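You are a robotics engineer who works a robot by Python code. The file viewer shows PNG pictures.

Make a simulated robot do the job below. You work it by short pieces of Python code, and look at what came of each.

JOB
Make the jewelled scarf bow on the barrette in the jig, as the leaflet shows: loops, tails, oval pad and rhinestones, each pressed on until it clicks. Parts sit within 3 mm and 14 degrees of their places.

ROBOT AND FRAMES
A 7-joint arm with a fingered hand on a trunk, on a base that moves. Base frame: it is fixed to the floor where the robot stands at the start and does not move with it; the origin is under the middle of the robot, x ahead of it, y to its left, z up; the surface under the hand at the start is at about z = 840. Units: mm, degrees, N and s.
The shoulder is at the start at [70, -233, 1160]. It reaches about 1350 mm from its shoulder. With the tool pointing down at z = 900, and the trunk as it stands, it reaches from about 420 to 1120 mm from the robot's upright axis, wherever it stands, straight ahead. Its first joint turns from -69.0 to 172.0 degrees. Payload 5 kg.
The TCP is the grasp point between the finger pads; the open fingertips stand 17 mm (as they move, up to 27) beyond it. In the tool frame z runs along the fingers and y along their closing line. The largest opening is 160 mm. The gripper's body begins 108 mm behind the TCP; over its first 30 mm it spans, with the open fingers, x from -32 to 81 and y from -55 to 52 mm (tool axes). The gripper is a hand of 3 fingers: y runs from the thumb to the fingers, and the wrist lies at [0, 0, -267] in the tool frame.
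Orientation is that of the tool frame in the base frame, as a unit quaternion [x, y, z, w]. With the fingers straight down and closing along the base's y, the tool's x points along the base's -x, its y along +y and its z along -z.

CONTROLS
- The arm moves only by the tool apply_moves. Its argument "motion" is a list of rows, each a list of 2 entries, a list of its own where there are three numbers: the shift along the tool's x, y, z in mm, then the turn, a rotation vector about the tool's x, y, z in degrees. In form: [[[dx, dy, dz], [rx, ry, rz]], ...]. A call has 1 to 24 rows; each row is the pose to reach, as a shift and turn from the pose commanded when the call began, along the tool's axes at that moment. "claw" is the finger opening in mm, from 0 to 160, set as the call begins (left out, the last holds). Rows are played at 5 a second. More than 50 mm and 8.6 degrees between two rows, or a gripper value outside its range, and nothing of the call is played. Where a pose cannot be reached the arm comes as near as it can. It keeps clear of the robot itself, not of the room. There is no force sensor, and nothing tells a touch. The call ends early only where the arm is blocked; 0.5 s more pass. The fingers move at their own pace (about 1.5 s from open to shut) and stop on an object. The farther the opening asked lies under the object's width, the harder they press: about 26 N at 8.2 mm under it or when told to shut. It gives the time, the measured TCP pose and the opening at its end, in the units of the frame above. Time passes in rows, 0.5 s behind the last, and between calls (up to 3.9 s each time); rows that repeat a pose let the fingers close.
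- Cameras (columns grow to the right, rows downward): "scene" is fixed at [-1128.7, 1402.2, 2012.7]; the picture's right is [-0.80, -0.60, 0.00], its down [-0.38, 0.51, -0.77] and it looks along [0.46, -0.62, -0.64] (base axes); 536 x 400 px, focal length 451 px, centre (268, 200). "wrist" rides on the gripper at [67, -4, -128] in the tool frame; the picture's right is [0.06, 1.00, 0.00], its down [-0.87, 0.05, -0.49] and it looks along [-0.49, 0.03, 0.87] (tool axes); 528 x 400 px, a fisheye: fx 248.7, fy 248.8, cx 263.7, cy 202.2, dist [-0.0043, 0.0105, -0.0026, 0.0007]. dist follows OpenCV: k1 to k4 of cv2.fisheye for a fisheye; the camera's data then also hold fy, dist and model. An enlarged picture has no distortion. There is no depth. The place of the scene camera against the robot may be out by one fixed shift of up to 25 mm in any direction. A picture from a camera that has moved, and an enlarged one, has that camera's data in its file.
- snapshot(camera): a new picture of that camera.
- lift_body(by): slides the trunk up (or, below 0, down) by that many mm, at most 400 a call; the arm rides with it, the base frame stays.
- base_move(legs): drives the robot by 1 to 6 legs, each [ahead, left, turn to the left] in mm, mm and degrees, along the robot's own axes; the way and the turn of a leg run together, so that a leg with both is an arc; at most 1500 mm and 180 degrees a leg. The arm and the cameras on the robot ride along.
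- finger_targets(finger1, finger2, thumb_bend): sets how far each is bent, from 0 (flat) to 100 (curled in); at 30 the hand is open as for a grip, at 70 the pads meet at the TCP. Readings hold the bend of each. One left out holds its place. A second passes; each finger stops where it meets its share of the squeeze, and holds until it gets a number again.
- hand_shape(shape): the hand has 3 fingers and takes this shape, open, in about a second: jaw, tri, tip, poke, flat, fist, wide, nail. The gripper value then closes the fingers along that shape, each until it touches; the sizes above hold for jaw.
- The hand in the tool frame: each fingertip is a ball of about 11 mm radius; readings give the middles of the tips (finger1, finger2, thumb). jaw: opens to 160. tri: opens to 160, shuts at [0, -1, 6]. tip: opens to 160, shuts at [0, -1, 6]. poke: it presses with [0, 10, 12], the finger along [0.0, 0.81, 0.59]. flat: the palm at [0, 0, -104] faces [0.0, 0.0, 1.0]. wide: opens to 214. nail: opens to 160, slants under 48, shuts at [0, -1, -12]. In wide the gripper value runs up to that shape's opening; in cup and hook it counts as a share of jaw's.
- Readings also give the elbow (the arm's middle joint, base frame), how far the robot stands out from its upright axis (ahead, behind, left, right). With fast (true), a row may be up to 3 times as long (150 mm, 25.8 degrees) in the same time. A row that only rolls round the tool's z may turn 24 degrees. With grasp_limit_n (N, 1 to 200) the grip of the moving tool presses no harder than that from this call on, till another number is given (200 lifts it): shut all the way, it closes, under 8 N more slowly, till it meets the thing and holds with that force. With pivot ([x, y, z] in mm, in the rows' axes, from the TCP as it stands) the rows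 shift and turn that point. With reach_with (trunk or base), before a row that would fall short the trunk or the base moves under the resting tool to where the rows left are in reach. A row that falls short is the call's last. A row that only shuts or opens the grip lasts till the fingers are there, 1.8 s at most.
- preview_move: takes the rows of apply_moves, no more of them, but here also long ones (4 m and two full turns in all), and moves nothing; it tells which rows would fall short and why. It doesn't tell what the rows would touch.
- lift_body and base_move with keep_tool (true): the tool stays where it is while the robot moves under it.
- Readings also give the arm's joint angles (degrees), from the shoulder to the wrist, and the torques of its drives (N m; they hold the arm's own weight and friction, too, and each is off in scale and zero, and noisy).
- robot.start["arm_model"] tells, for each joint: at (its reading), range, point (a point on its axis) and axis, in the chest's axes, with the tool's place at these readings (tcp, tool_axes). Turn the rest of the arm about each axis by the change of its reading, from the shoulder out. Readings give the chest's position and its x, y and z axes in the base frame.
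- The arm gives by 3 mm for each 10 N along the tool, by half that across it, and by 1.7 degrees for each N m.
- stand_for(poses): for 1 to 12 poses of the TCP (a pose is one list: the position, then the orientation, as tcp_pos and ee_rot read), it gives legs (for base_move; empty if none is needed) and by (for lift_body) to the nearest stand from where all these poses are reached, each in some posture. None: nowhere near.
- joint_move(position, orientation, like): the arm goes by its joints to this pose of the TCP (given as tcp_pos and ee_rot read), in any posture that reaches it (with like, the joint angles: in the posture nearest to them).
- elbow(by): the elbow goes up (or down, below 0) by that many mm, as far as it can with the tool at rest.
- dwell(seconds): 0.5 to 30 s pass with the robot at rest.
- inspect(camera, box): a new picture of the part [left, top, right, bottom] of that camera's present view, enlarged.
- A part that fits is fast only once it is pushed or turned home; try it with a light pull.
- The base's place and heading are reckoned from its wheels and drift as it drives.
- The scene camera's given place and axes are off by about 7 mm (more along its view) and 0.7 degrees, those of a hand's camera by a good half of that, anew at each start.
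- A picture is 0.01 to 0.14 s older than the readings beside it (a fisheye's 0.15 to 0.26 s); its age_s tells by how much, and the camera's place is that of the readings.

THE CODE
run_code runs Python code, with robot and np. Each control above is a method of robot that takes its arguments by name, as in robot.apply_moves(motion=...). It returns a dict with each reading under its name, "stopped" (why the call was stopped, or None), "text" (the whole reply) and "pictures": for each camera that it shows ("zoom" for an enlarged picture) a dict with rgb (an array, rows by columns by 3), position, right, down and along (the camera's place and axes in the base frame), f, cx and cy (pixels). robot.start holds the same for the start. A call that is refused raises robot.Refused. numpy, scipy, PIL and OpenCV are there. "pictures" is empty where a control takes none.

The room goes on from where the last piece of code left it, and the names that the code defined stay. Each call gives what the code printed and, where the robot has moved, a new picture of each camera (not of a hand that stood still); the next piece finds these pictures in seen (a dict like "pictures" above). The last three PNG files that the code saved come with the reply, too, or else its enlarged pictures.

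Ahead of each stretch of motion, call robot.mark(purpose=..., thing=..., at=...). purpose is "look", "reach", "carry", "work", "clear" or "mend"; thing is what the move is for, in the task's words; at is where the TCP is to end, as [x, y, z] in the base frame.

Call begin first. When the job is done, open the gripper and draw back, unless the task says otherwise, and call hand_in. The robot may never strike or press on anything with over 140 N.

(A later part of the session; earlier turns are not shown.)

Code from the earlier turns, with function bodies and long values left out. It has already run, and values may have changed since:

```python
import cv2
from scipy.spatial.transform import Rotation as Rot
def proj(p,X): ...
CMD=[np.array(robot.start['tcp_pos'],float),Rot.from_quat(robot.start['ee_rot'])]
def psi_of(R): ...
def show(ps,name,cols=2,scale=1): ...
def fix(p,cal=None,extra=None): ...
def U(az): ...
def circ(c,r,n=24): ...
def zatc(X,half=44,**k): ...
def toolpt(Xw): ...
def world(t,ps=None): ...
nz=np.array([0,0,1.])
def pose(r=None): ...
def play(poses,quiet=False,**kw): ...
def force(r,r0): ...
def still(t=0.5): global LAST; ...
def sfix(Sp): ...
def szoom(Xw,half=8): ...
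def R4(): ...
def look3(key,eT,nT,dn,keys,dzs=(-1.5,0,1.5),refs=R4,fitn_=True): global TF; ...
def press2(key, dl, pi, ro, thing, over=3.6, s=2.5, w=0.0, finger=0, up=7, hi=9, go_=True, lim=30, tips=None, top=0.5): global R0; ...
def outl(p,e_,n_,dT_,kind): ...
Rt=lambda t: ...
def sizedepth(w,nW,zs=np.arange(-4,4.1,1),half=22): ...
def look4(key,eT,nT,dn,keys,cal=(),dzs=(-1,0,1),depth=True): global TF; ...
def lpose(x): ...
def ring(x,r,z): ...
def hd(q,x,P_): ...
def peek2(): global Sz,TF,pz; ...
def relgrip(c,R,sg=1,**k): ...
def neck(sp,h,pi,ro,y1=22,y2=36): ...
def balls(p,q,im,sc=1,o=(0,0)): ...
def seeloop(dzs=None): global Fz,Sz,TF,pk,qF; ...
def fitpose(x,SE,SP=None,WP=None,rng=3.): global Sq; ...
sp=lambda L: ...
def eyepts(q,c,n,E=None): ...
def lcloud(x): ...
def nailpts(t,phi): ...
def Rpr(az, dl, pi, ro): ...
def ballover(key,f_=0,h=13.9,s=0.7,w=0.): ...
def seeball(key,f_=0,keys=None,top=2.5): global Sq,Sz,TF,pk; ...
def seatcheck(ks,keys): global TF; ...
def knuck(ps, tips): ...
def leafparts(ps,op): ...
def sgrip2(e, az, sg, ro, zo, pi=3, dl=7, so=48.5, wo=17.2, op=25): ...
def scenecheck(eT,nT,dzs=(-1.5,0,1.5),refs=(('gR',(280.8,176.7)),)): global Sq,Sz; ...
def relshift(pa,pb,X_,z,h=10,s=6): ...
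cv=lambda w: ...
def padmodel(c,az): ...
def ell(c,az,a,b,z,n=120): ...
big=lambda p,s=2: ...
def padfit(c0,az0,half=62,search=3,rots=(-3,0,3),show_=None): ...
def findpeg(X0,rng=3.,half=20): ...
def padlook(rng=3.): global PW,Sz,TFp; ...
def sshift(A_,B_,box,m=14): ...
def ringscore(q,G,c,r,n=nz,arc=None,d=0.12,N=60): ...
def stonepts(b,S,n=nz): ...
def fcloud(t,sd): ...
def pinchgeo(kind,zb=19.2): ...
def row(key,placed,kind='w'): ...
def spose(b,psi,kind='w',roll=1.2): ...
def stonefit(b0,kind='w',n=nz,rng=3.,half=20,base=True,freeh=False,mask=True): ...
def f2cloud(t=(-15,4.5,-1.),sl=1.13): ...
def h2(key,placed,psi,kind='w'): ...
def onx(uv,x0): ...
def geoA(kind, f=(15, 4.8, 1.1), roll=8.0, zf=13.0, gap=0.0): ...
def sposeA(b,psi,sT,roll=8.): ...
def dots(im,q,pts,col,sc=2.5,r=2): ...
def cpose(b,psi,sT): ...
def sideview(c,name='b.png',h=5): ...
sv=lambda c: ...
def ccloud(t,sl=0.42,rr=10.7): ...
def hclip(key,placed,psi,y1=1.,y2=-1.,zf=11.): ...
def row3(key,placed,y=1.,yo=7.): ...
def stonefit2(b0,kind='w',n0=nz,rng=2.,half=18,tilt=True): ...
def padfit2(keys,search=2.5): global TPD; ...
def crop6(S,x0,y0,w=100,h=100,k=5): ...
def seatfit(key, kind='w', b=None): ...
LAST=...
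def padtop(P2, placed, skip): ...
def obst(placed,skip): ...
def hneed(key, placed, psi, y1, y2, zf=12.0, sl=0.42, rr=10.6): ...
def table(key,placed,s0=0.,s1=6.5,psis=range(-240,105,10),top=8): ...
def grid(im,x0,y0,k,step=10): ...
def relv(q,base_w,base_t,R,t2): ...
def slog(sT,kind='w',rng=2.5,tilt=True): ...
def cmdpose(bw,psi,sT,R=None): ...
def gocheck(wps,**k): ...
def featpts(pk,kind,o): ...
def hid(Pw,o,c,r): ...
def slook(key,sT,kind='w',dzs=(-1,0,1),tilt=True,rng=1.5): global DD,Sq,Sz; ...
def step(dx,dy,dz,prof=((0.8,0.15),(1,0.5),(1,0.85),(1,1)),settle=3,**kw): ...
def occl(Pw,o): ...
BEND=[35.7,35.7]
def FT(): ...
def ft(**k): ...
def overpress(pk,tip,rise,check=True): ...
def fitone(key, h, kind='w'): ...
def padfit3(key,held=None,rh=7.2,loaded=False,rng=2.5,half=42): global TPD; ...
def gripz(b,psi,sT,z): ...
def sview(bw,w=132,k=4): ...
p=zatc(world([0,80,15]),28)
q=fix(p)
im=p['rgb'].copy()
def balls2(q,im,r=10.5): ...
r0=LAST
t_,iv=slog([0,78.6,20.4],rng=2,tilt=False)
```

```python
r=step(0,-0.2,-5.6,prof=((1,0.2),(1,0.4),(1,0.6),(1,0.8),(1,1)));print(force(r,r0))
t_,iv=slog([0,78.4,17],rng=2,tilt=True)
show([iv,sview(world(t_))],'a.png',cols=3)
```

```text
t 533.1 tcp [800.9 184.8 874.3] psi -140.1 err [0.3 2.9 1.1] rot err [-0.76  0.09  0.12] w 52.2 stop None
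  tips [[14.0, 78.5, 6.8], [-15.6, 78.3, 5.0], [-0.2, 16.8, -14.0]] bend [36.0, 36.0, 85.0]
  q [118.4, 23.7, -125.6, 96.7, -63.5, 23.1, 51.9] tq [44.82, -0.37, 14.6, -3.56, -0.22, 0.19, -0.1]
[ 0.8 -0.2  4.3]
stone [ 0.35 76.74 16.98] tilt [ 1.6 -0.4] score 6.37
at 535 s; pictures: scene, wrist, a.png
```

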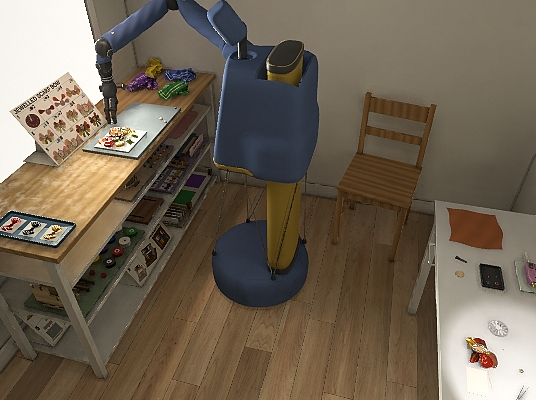

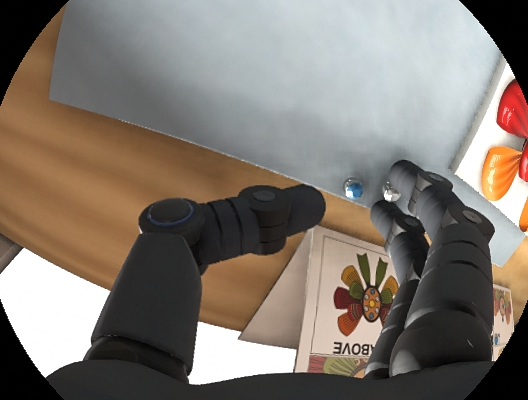

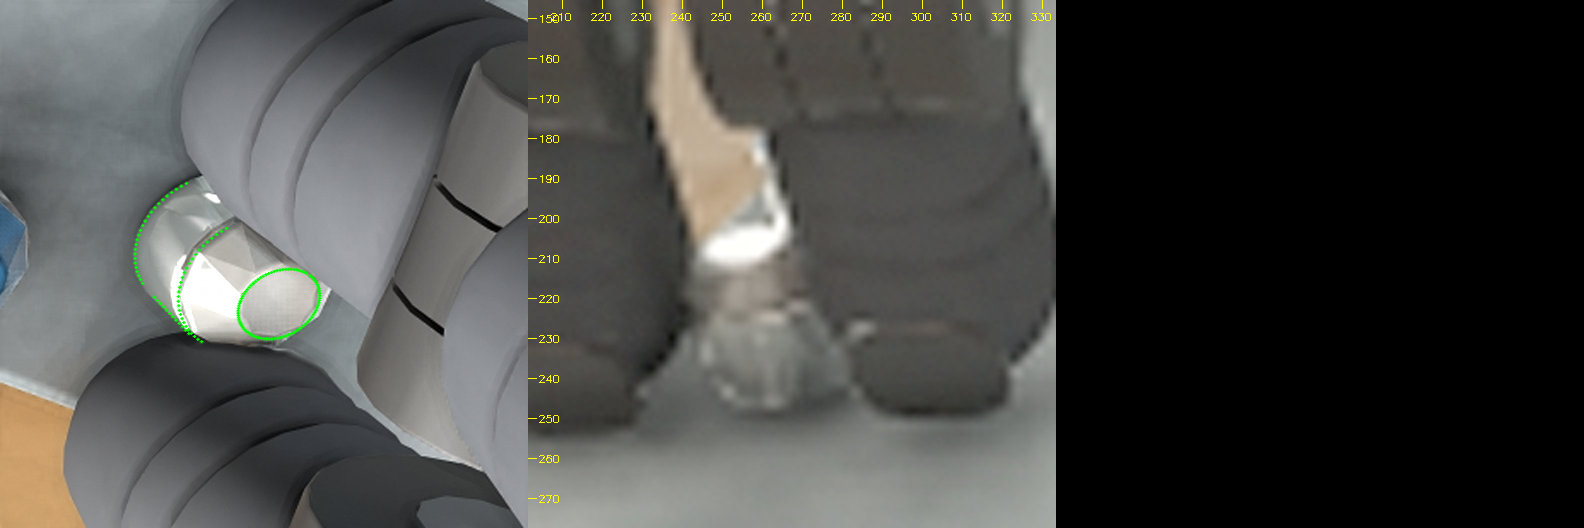

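```python
robot.mark(purpose='carry',thing='third white rhinestone to the upper right peg',at=[690,315,917])
p0,Rc=CMD[0].copy(),CMD[1]
r=play([(p0+[0,0,z],Rc) for z in (2,4,7,11,14,14.002,14.004)])
t_,iv=slog(t_)
show([iv,sview(world(t_))],'a.png',cols=3)
```

```text
t 536.6 tcp [798.4 184.4 888.1] psi -140.2 err [-2.2  2.5  0.9] rot err [-0.11 -0.04  0.23] w 56.4 stop None
  tips [[15.0, 83.6, 2.7], [-14.6, 84.1, 1.9], [-0.2, 16.8, -14.0]] bend [34.0, 34.0, 85.0]
  q [119.3, 23.6, -125.2, 97.0, -64.4, 23.5, 52.1] tq [51.01, -1.79, 14.65, -8.16, -0.24, 0.25, 0.16]
stone [ 0.1  80.91 16.97] tilt [3.5 0.3] score 3.12
at 537 s; pictures: scene, wrist, a.png
```

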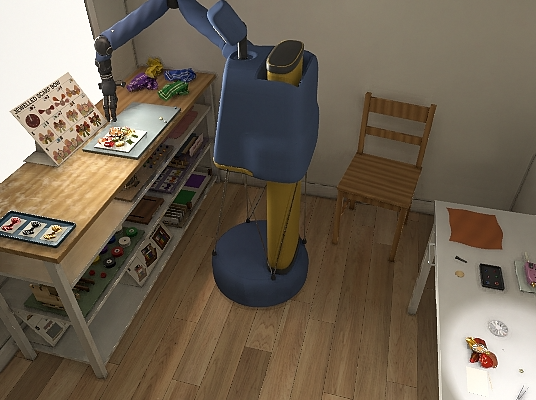

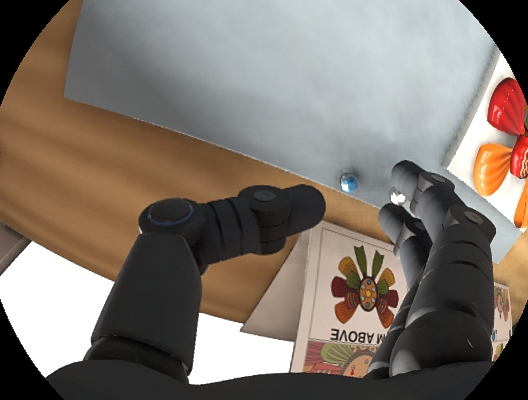

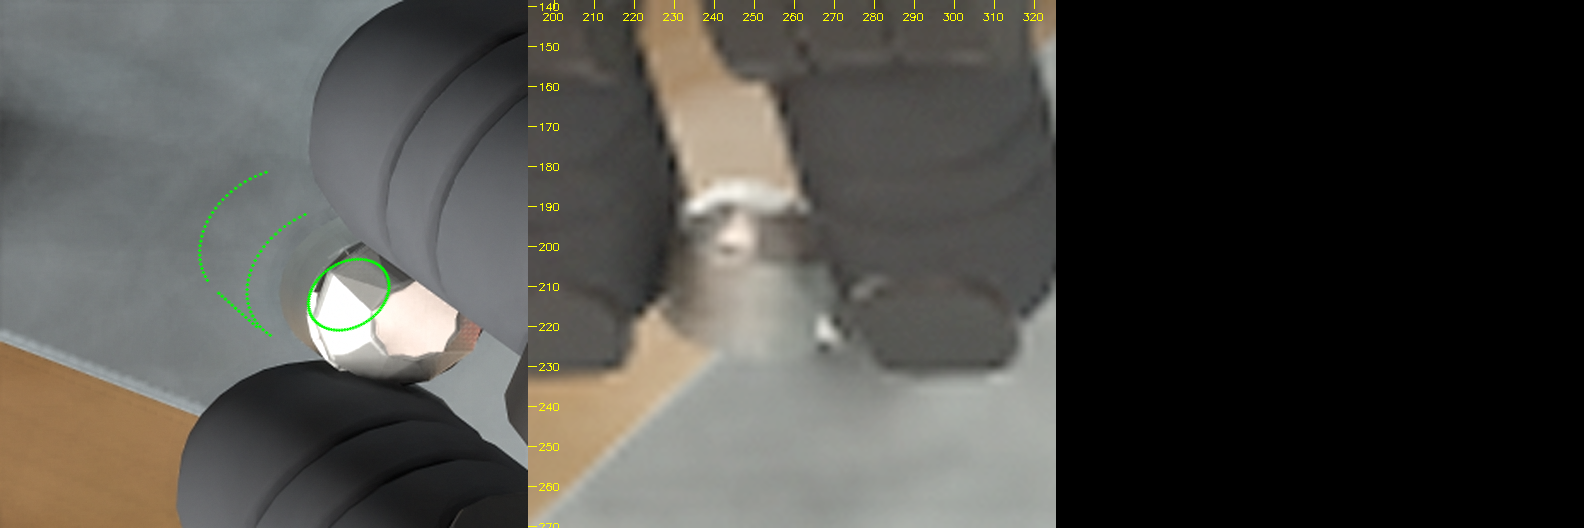

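```python
still(1.5);print(LAST['fingertips'],LAST['bend'])
p=zatc(world([0,80,12]),22);q=fix(p);im=balls2(q,p['rgb'].copy())
show([im,sview(world([0,80,17]))],'a.png')
```

```text
[[14.9, 83.5, 3.9], [-14.6, 84.1, 1.9], [-0.2, 16.8, -14.0]] [34.0, 34.0, 85.0]
at 538 s; pictures: scene, wrist, a.png
```

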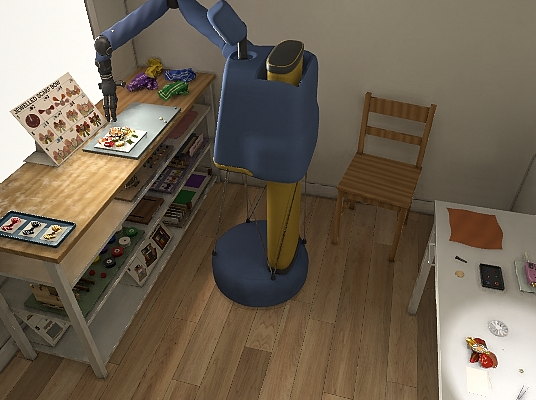

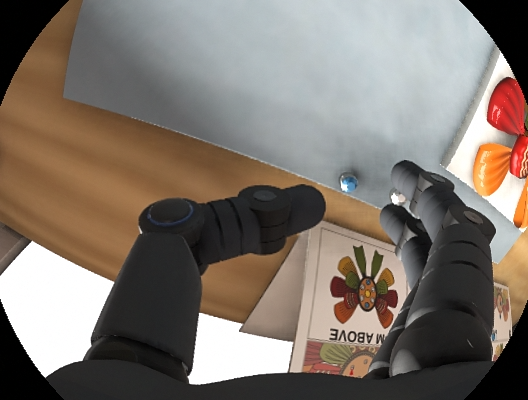

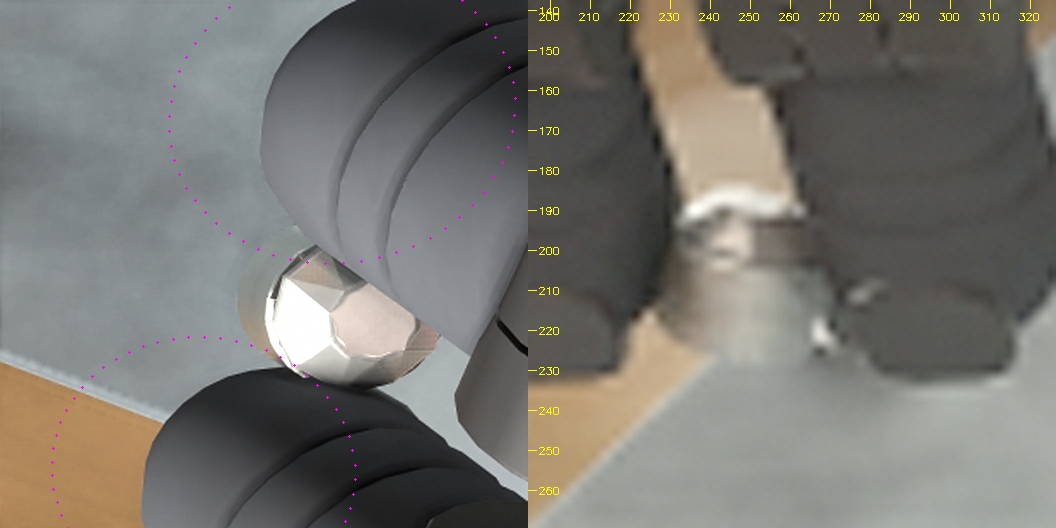

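```python
FTO=[np.array([15,83.7,3.]),np.array([-15,84,2.3])]
def FT():return FTO if FTO is not None else [np.array([x,11+2*(70-b_),5.9]) for x,b_ in zip((15,-15),BEND)]
Rr=pose()[1]
best=None
for ty in (-12,-20,-28):
    n0=Rr.apply([0.05,np.sin(np.radians(ty)),-np.cos(np.radians(ty))]);n0/=np.linalg.norm(n0)
    c,n,s,iv=stonefit2(world([0,82.3-8*np.sin(np.radians(ty)),13.5]),'w',n0=n0,rng=2.5);print(ty,np.round(toolpt(c),2),np.round(np.degrees(Rr.inv().apply(n)[:2]),1),round(s,2))
    if best is None or s>best[2]:best=(c,n,s,iv)
show([best[3]],'a.png')
```

```text
-12 [-0.7  87.08 13.48] [  2.7 -12.9] 4.88
-20 [-1.33 86.62 13.7 ] [ 7.5 -9.3] 4.9
-28 [-1.83 88.02 13.87] [  6.9 -15.3] 5.06
at 538 s; pictures: a.png
```

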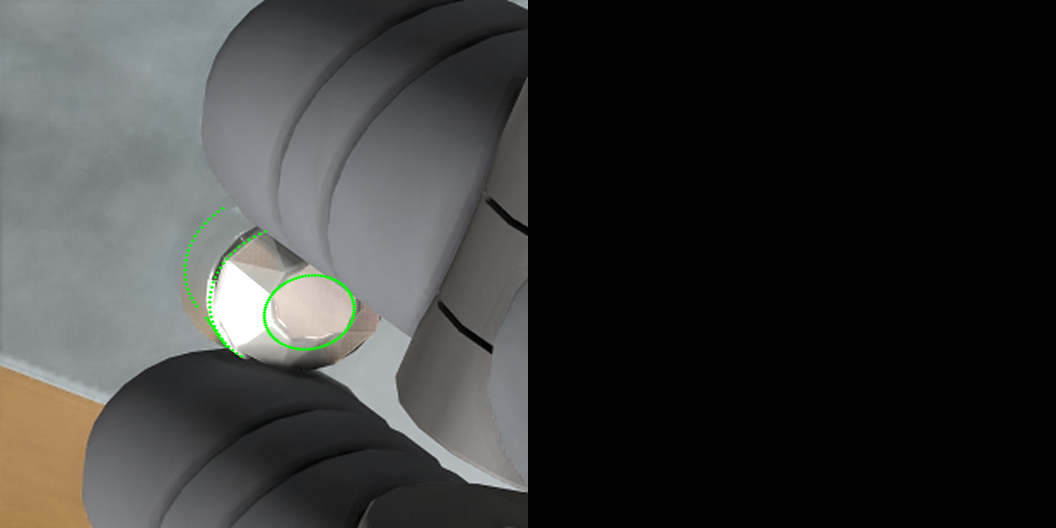

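```python
robot.mark(purpose='mend',thing='third white rhinestone: stand it upright in the clip',at=[800.5,182,875.7])
r=step(0,0,875.7-CMD[0][2],prof=((1,0.3),(1,0.65),(1,0.9),(1,1)),settle=1)
r=ft(finger1=33.2,finger2=33.2);FTO=None
still(1.0);print(LAST['fingertips'],LAST['bend'])
t_,iv=slog([-0.5,86,16.5],rng=3)
p=zatc(world([0,83,12]),22);q=fix(p);im=balls2(q,p['rgb'].copy())
show([iv,im,sview(world(t_))],'a.png',cols=3)
```

```text
t 539.2 tcp [800.  183.9 875.9] psi -140.2 err [-0.6  2.   0.2] rot err [-0.15  0.07  0.23] w 56.4 stop None
  tips [[14.9, 83.5, 3.9], [-14.6, 84.1, 1.9], [-0.2, 16.8, -14.0]] bend [34.0, 34.0, 85.0]
  q [118.4, 23.6, -125.3, 97.0, -64.1, 22.7, 52.1] tq [50.31, -0.74, 14.98, -7.67, -0.22, 0.06, 0.16]
t 540.5 tcp [800.2 184.1 875.7] psi -140.2 err [-0.4  2.2  0. ] rot err [-0.19  0.18  0.23] w 60.8 stop None
  tips [[14.9, 87.6, 4.6], [-15.2, 83.8, 5.5], [-0.2, 16.8, -14.0]] bend [32.0, 33.0, 85.0]
  q [118.4, 23.7, -125.3, 97.0, -64.0, 22.7, 52.1] tq [50.25, -0.7, 14.94, -7.25, -0.21, 0.12, 0.0]
[[15.5, 84.3, 7.3], [-14.9, 83.2, 6.9], [-0.2, 16.8, -14.0]] [33.0, 33.0, 85.0]
stone [-0.78 88.91 16.43] tilt [0.5 9.5] score 3.21
at 541 s; pictures: scene, wrist, a.png
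```

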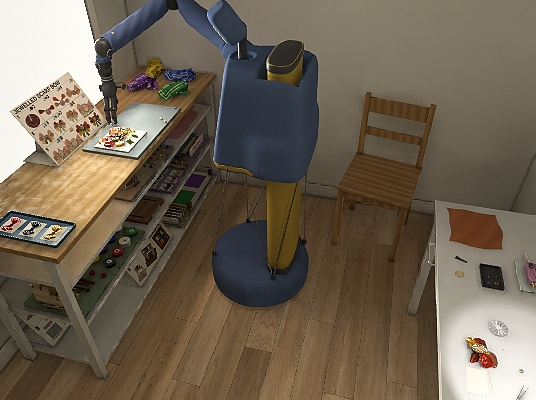

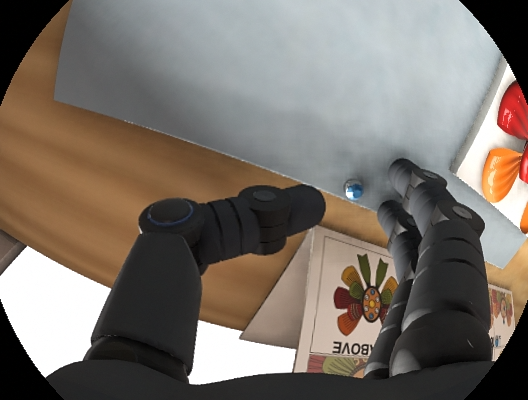

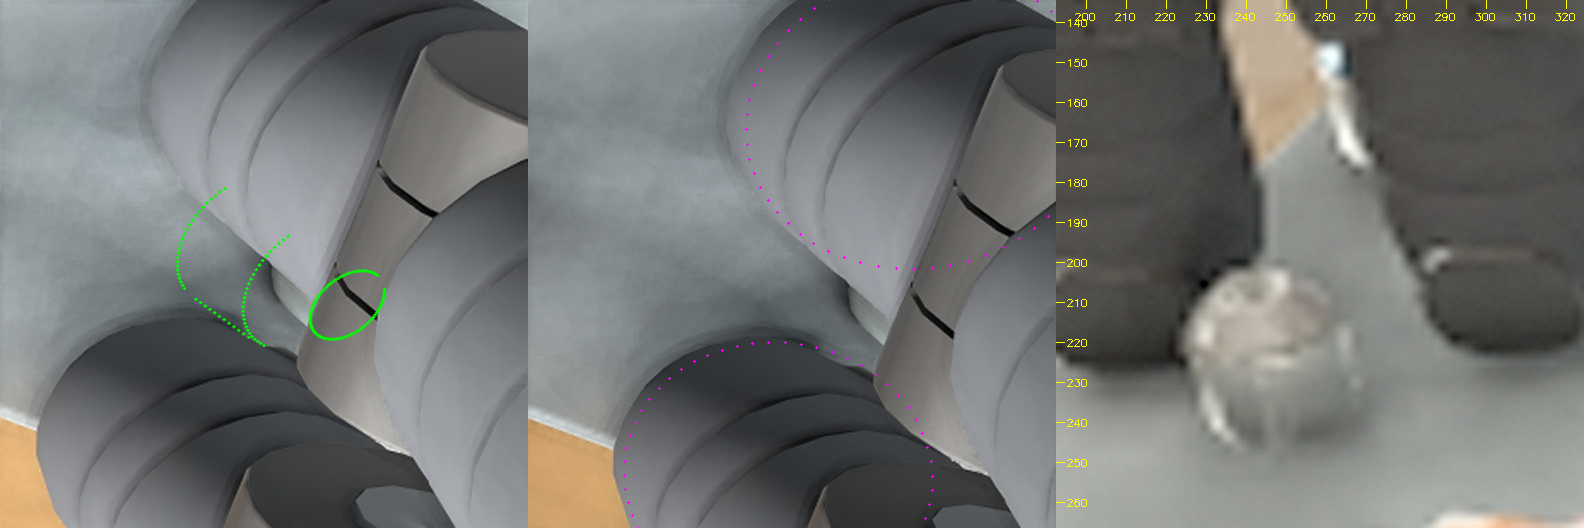

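```python
bw=world([-1,99,17]);S=szoom(bw+[0,0,6],8);q=sfix(S);u,v=proj(q,bw+[0,0,6])[0];x_,y_=int(u)-58,int(v)-50
im=crop6(S,x_,y_,100,100,6)
S2_=szoom(bw+[0,0,6],20)
show([im,S2_['rgb'],zatc(world([0,92,12]),25)['rgb']],'a.png',cols=3)
```

```text
at 541 s; pictures: a.png
```

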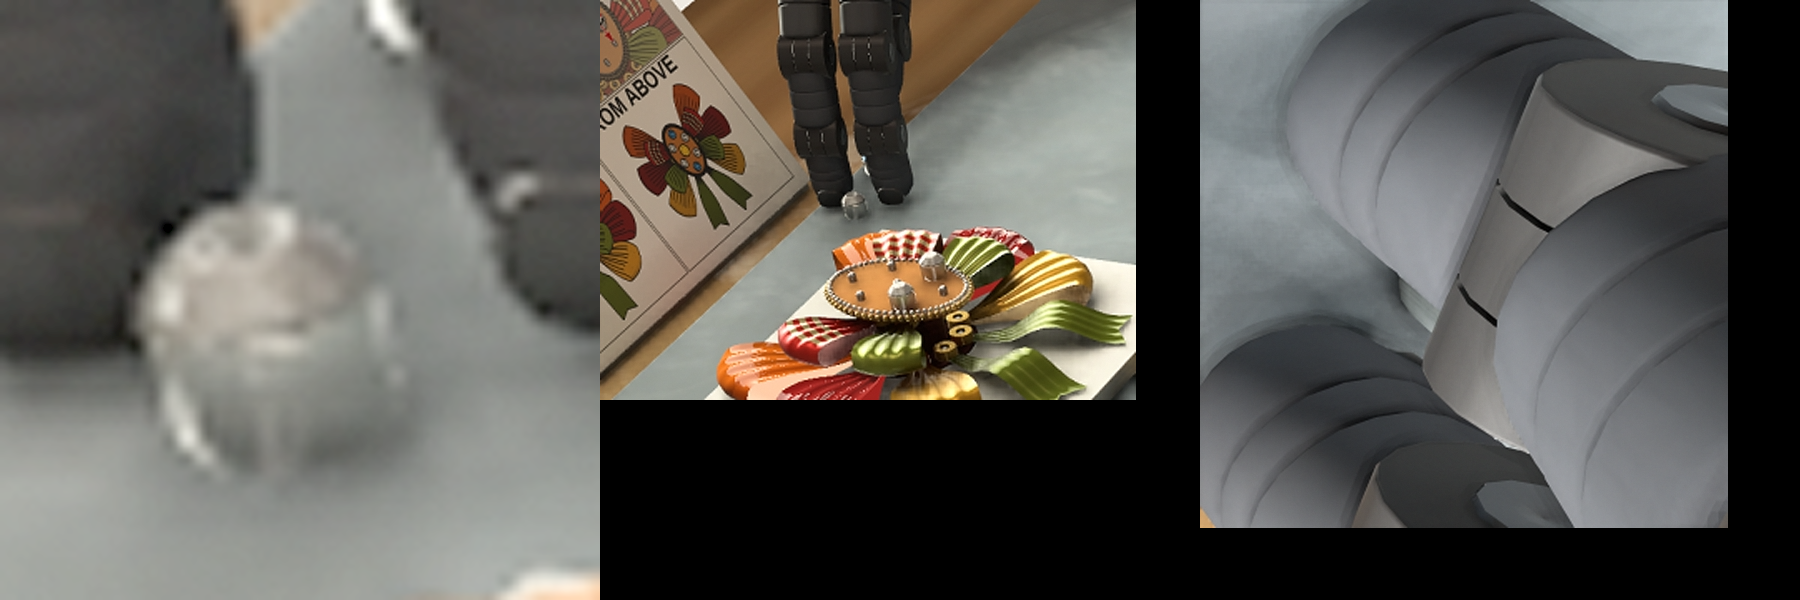

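```python
robot.mark(purpose='mend',thing='third white rhinestone: clip it anew',at=list(np.round(CMD[0]+16*U(130),1)))
r=ft(finger1=28,finger2=39)
ps=psi_of(CMD[1]);p0,Rc=CMD[0].copy(),CMD[1]
rows=[(p0+x*U(ps)+y*U(ps-90)+[0,0,z],Rc) for x,y,z in [(0.3,0.5,2.5),(0.3,5,3.5),(0,11,3.5),(-0.8,15,3.),(-0.8,15.5,2.5),(-0.8,15.5,2.498),(-0.8,15.5,2.496),(-0.8,15.5,2.494)]]
r=play(rows)
b,s,p,im=stonefit(world([0,84,19.8]),'w',rng=3);print(b,s,np.round(toolpt(b),2),CMD[0])
show([im,sview(b)],'a.png')
```

```text
t 542.4 tcp [800.1 183.9 876.1] psi -140.2 err [-0.5  2.   0.4] rot err [-0.11 -0.04  0.23] w 66.3 stop None
  tips [[14.8, 92.9, 5.4], [-15.2, 72.5, 7.0], [-0.2, 16.8, -14.0]] bend [28.0, 39.0, 85.0]
  q [118.4, 23.6, -125.3, 97.0, -64.1, 22.7, 52.1] tq [50.34, -1.39, 15.53, -8.57, -0.26, 0.14, -0.05]
t 544.4 tcp [790.8 198.  878.1] psi -140.2 err [-0.5  3.7 -0.1] rot err [-0.11 -0.04  0.23] w 66.3 stop None
  tips [[14.8, 92.9, 5.4], [-15.2, 72.5, 7.0], [-0.2, 16.8, -14.0]] bend [28.0, 39.0, 85.0]
  q [118.5, 22.5, -125.0, 97.2, -63.7, 22.9, 53.5] tq [49.59, -0.03, 13.44, -5.97, -0.33, 0.11, 0.07]
[738.13880596 261.9019421  857.79553672] 13.22826 [-0.49 83.26 19.8 ] [791.28188846 194.31936776 878.192     ]
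at 544 s; pictures: scene, wrist, a.png
```

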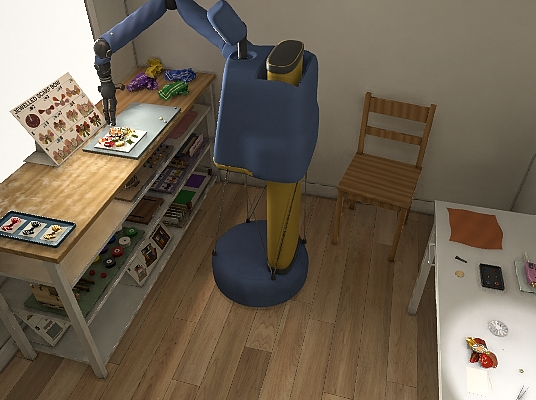

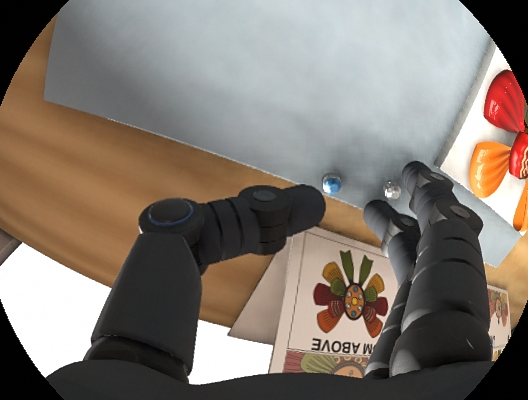

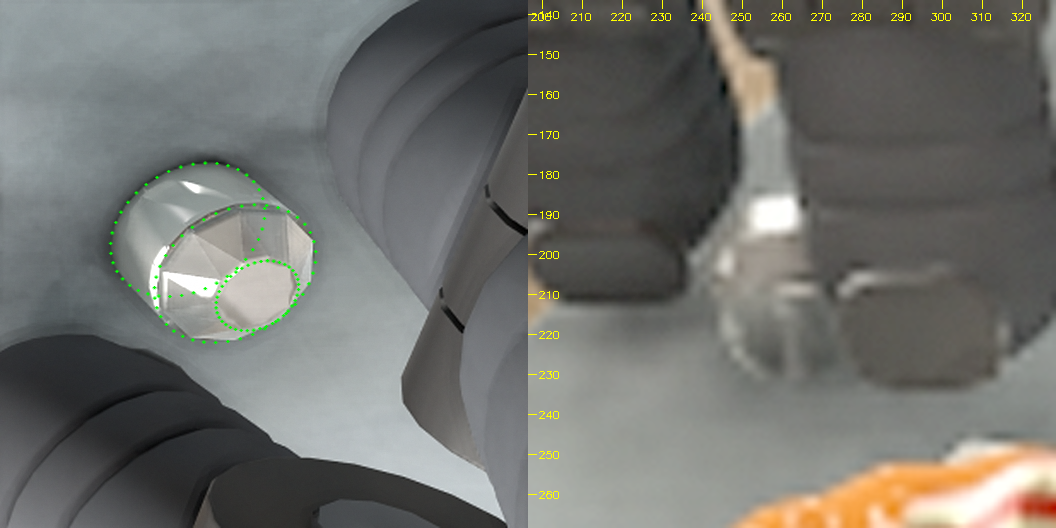

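```python
r0=LAST
r=step(0,-0.5,875.2-CMD[0][2],prof=((1,0.4),(1,0.8),(1,1)));print(force(r,r0))
b,s,p,im=stonefit(world([0,83.3,17]),'w',rng=2);print(np.round(toolpt(b),2))
i1=sview(b);yb=toolpt(b)[1]
f2=70-(yb-5.4-11)/2;f1=70-(yb+5.0-11)/2;print(f1,f2)
r=ft(finger1=round(f1,1),finger2=round(f2,1));still(0.5);print(LAST['fingertips'])
t_,iv=slog([0,yb,17.0])
show([i1,iv,sview(b)],'a.png',cols=3)
```

```text
t 546.0 tcp [791.6 197.5 875.2] psi -140.0 err [-0.   3.6  0. ] rot err [-0.29  0.14  0.01] w 66.3 stop None
  tips [[14.8, 92.9, 5.4], [-15.2, 72.5, 7.0], [-0.2, 16.8, -14.0]] bend [28.0, 39.0, 85.0]
  q [118.3, 22.6, -125.0, 97.2, -63.6, 22.8, 53.5] tq [50.2, -1.26, 14.46, -7.92, -0.45, 0.08, 0.2]
[-0.4  0.1 -1.4]
[-0.73 82.62 17.  ]
31.69020131669444 36.890201316694444
t 547.3 tcp [791.7 197.4 874.9] psi -140.1 err [ 0.1  3.5 -0.3] rot err [-0.11 -0.04  0.12] w 63.3 stop None
  tips [[14.1, 89.7, 6.6], [-14.7, 77.2, 6.3], [-0.2, 16.8, -14.0]] bend [30.0, 37.0, 85.0]
  q [118.3, 22.5, -125.0, 97.2, -63.7, 22.7, 53.5] tq [51.14, -1.3, 15.63, -7.54, -0.36, 0.18, -0.07]
[[14.7, 88.9, 6.8], [-15.2, 78.2, 5.7], [-0.2, 16.8, -14.0]]
stone [ 0.17 83.68 17.  ] tilt [-1.3  0.4] score 6.57
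at 548 s; pictures: scene, wrist, a.png
```

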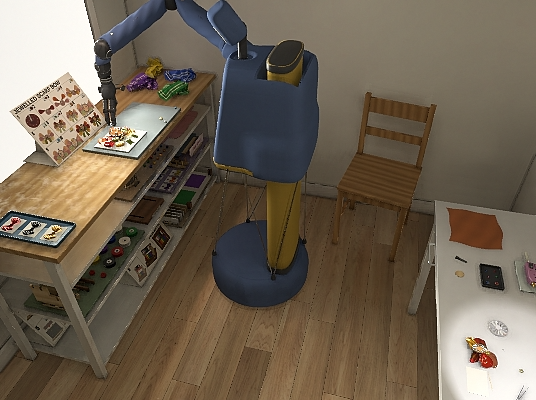

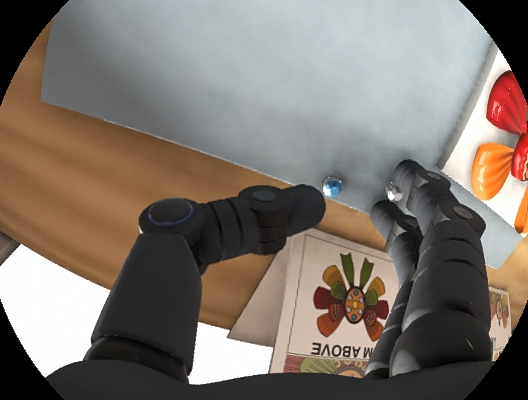

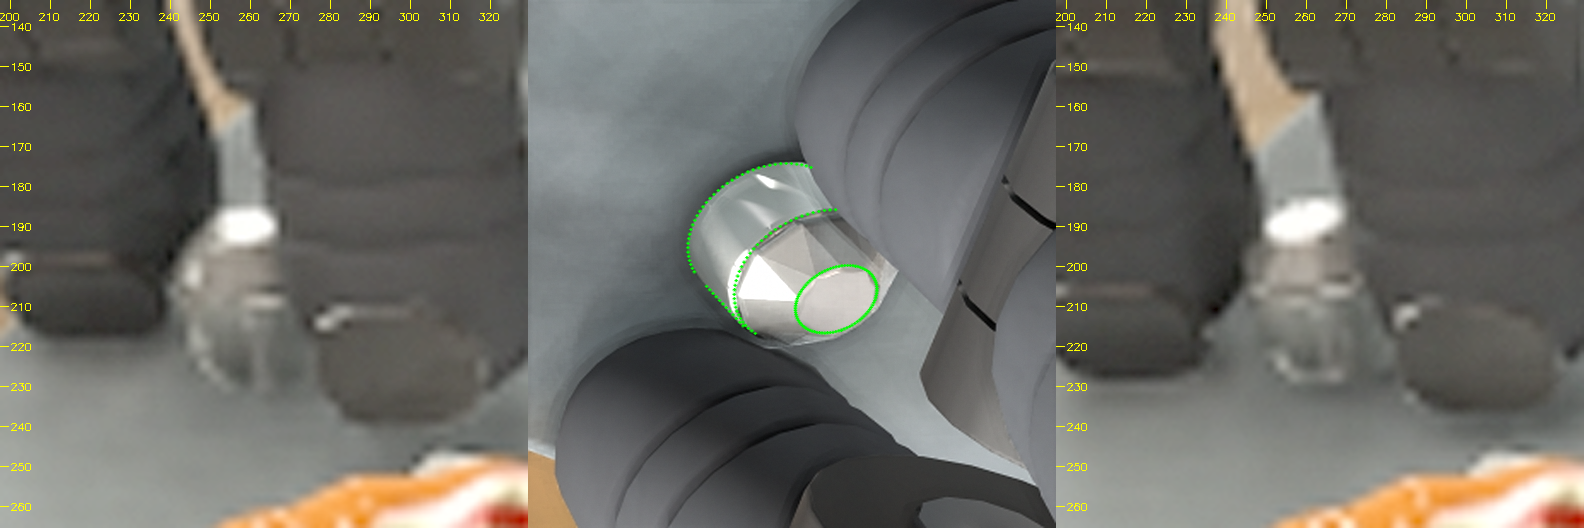

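```python
r=ft(finger1=35.0)
t_,iv0=slog([0,80.2,17.0],rng=2.5)
still(1.0);print(LAST['fingertips'],LAST['bend'])
t_,iv=slog(t_,rng=2.5)
show([iv0,iv,sview(b)],'a.png',cols=3)
```

```text
t 549.3 tcp [790.9 197.1 876.5] psi -140.0 err [-0.7  3.2  1.3] rot err [-0.36 -0.01  0.01] w 50.7 stop None
  tips [[14.4, 76.4, 9.1], [-14.9, 79.0, 5.4], [-0.2, 16.8, -14.0]] bend [37.0, 36.0, 85.0]
  q [118.4, 22.6, -125.0, 97.1, -63.6, 22.9, 53.4] tq [47.49, -0.85, 13.82, -6.4, -0.44, 0.02, 0.09]
stone [-1.1  76.33 16.89] tilt [7.9 7.7] score 5.67
[[15.6, 78.6, 6.9], [-14.9, 79.0, 5.4], [-0.2, 16.8, -14.0]] [36.0, 36.0, 85.0]
stone [ 0.14 79.08 16.87] tilt [-2.8  5.5] score 5.07
at 551 s; pictures: scene, wrist, a.png
```

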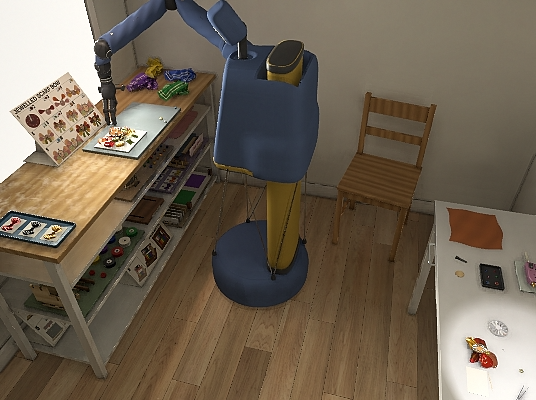

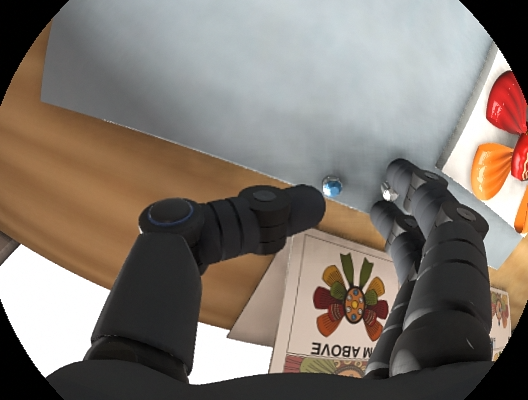

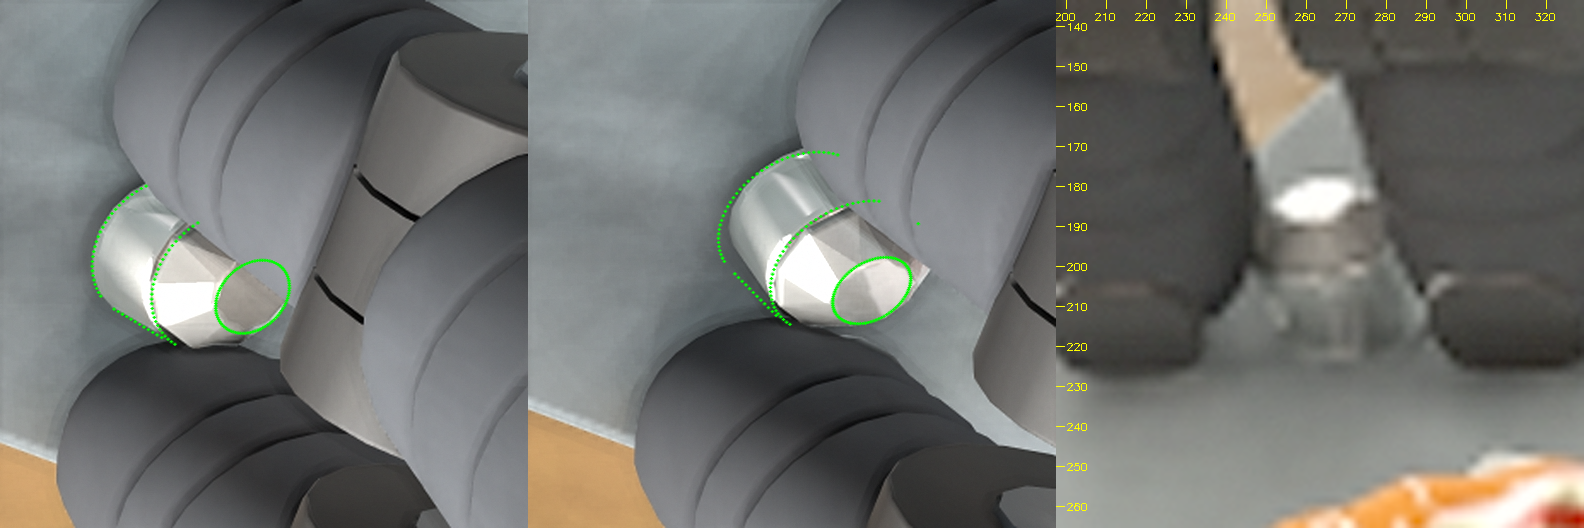

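```python
ims=[]
for i in range(3):
    still(0.5);print(LAST['time'],LAST['fingertips'],LAST['bend'])
    p=zatc(world([0,80,12]),22);q=fix(p);ims.append(balls2(q,p['rgb'].copy()))
t_,iv=slog(t_,rng=2.5)
show(ims+[iv,sview(b)],'a.png',cols=3)
```

```text
551.1 [[15.3, 79.6, 5.7], [-14.9, 79.0, 5.4], [-0.2, 16.8, -14.0]] [35.0, 36.0, 85.0]
551.6 [[15.3, 84.8, 4.7], [-15.1, 76.5, 6.2], [-0.2, 16.8, -14.0]] [34.0, 37.0, 85.0]
552.2 [[15.1, 79.2, 6.8], [-14.7, 80.4, 5.6], [-0.2, 16.8, -14.0]] [36.0, 35.0, 85.0]
stone [ 1.   78.79 16.8 ] tilt [-8.2  5.6] score 6.46
at 552 s; pictures: scene, wrist, a.png
```

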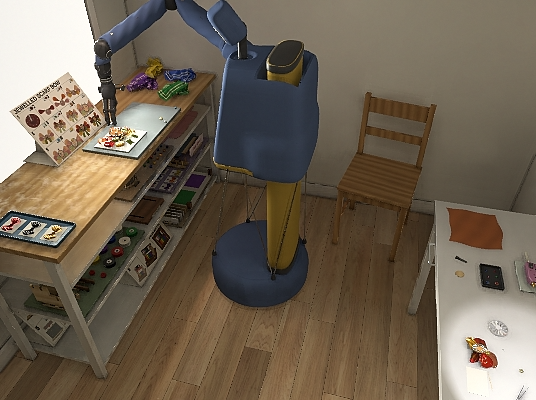

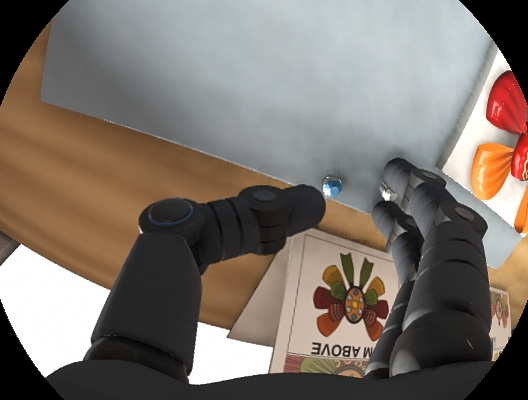

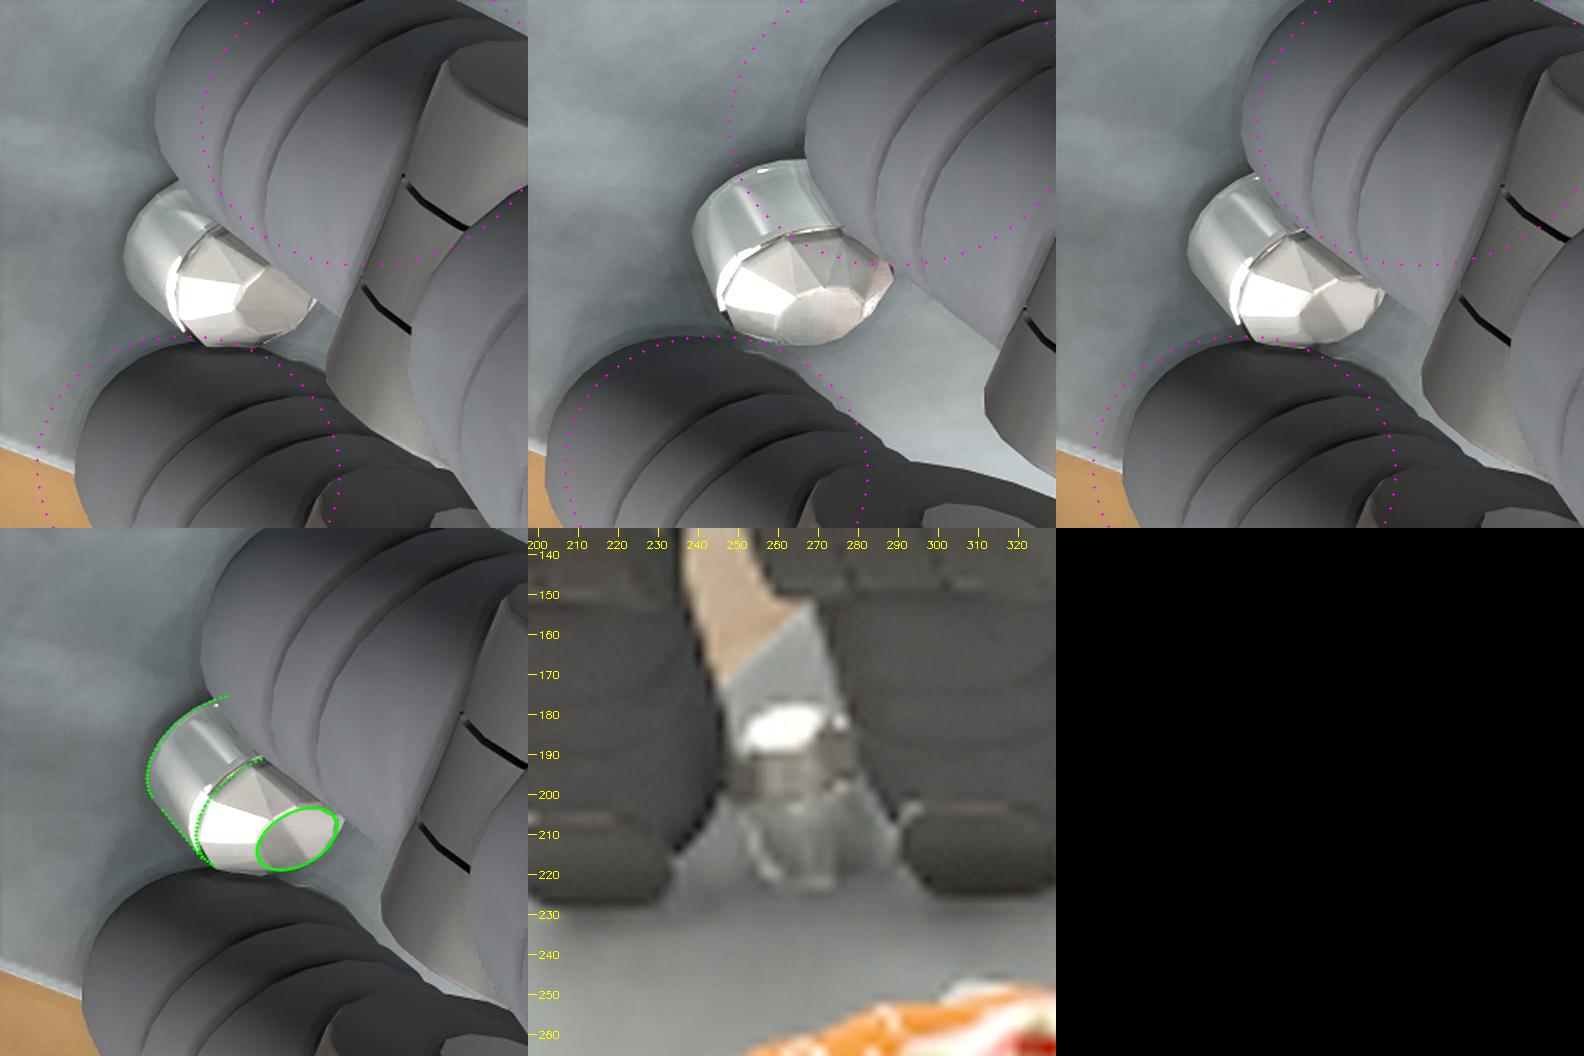

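```python
r=ft(finger1=36.9)
ims=[]
for i in range(3):
    still(0.5);print(LAST['time'],LAST['fingertips'],LAST['bend'])
    p=zatc(world([0,80,12]),22);q=fix(p);ims.append(balls2(q,p['rgb'].copy()))
t_,iv=slog([0.5,77.5,17],rng=2.5)
show(ims+[iv,sview(b)],'a.png',cols=3)
```

```text
t 553.5 tcp [791.3 197.4 877. ] psi -140.0 err [-0.3  3.5  1.8] rot err [-0.11 -0.04  0.01] w 53.0 stop None
  tips [[14.9, 79.2, 8.7], [-14.7, 81.5, 7.1], [-0.2, 16.8, -14.0]] bend [36.0, 35.0, 85.0]
  q [118.3, 22.6, -125.0, 97.2, -63.6, 22.9, 53.4] tq [48.69, 0.06, 13.04, -6.52, -0.55, -0.05, -0.02]
554.4 [[15.1, 82.0, 4.1], [-15.2, 79.5, 4.5], [-0.2, 16.8, -14.0]] [35.0, 36.0, 85.0]
555.0 [[15.3, 76.5, 9.2], [-15.0, 74.6, 7.5], [-0.2, 16.8, -14.0]] [37.0, 37.0, 85.0]
555.6 [[14.7, 82.4, 3.0], [-14.9, 80.0, 4.6], [-0.2, 16.8, -14.0]] [35.0, 36.0, 85.0]
stone [ 0.59 80.24 16.95] tilt [-8.4  0.4] score 3.30
at 556 s; pictures: scene, wrist, a.png
```

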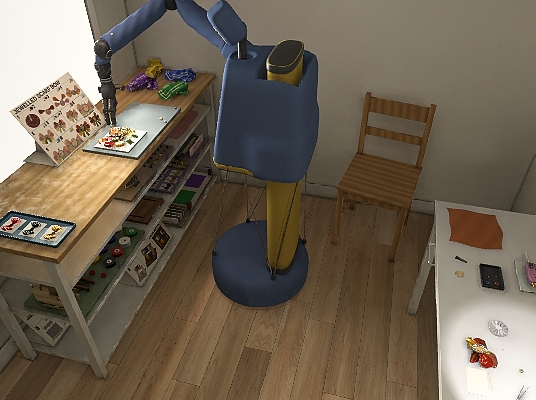

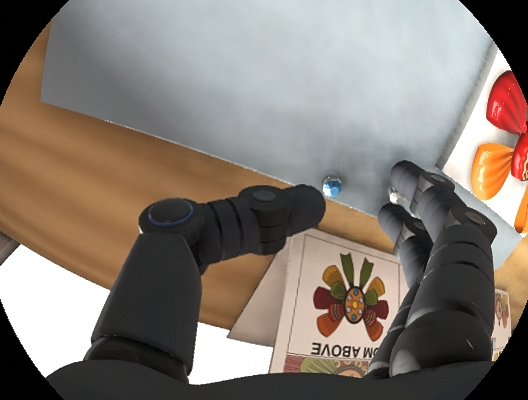

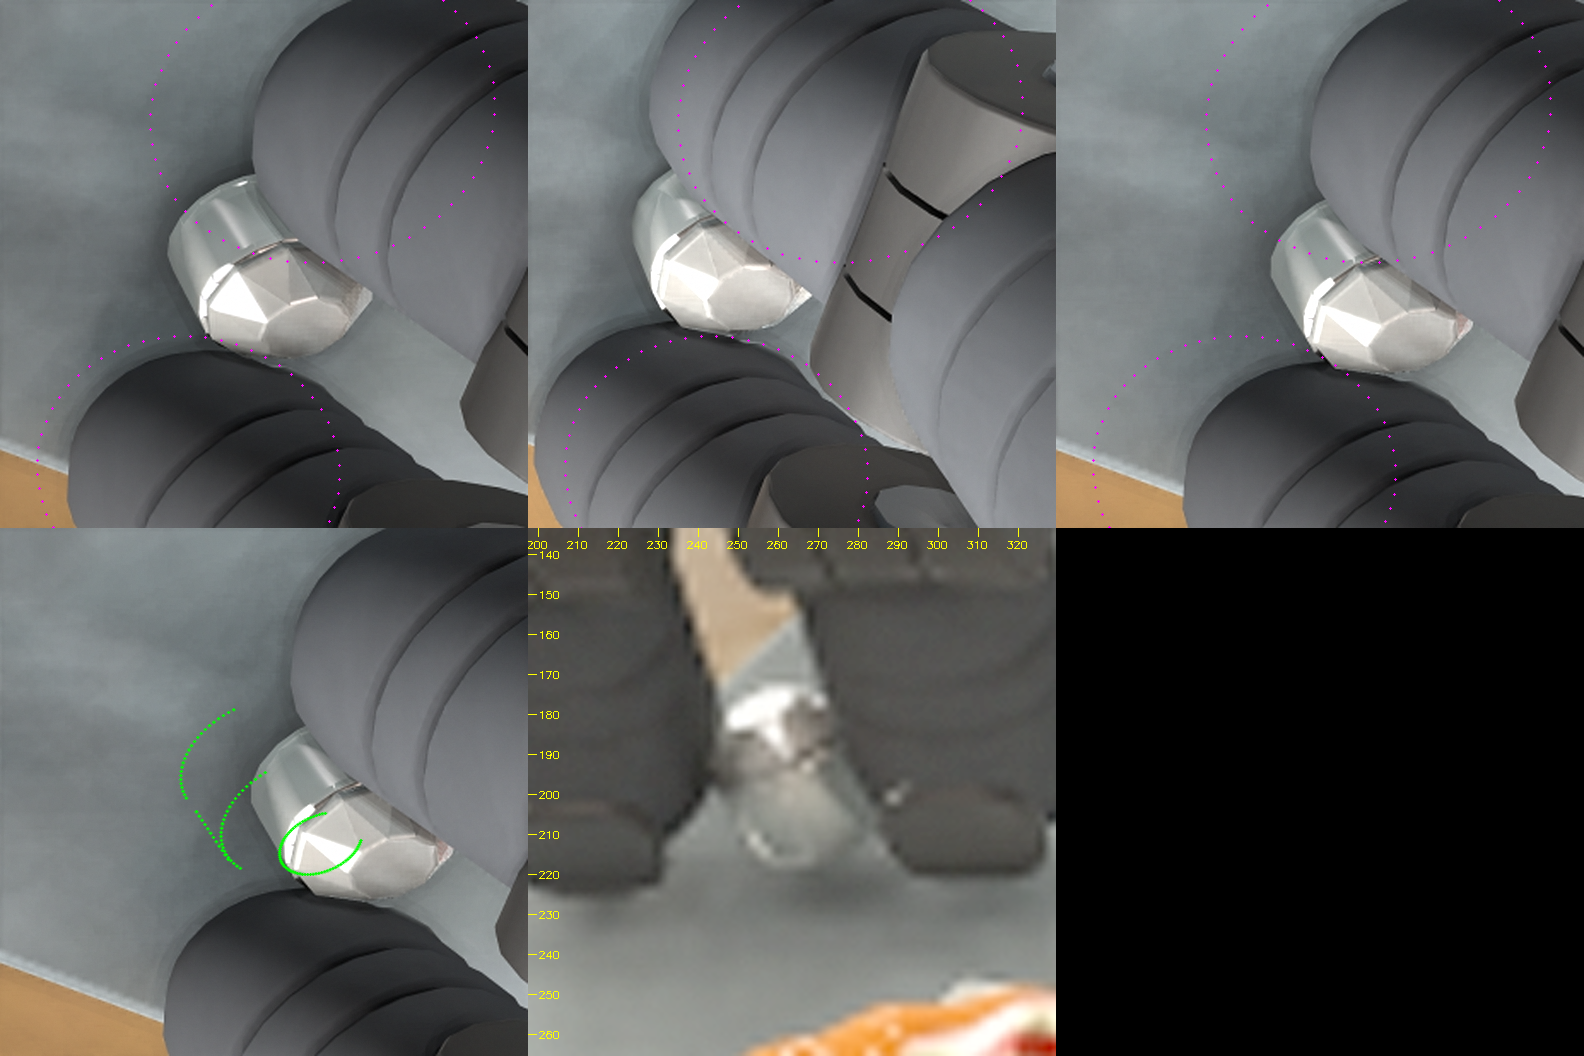

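```python
p0,Rc=CMD[0].copy(),CMD[1]
r=play([(p0+[0,0,z],Rc) for z in (1.5,3,4,4.002,4.004,4.006)],grasp_limit_n=8)
ims=[]
for i in range(3):
    still(0.5);print(LAST['time'],LAST['fingertips'],LAST['bend'])
    p=zatc(world([0,80,12]),22);q=fix(p);ims.append(balls2(q,p['rgb'].copy()))
show(ims+[sview(b)],'a.png',cols=2)
```

```text
t 557.3 tcp [791.4 196.8 878.8] psi -140.1 err [-0.2  2.9 -0.4] rot err [-0.15  0.07  0.12] w 52.6 stop None
  tips [[15.1, 77.4, 6.2], [-15.0, 76.0, 7.4], [0.3, 15.2, -12.2]] bend [36.0, 37.0, 85.0]
  q [118.5, 22.5, -124.9, 97.2, -63.9, 22.9, 53.4] tq [49.8, -0.09, 16.5, -7.04, -0.33, 0.16, 0.11]
558.2 [[15.1, 77.4, 6.2], [-15.0, 76.0, 7.4], [0.3, 15.2, -12.2]] [36.0, 37.0, 85.0]
558.7 [[15.1, 77.4, 6.2], [-15.0, 76.0, 7.4], [0.3, 15.2, -12.2]] [36.0, 37.0, 85.0]
559.2 [[15.1, 77.4, 6.2], [-15.0, 76.0, 7.4], [0.3, 15.2, -12.2]] [36.0, 37.0, 85.0]
at 559 s; pictures: scene, wrist, a.png
```

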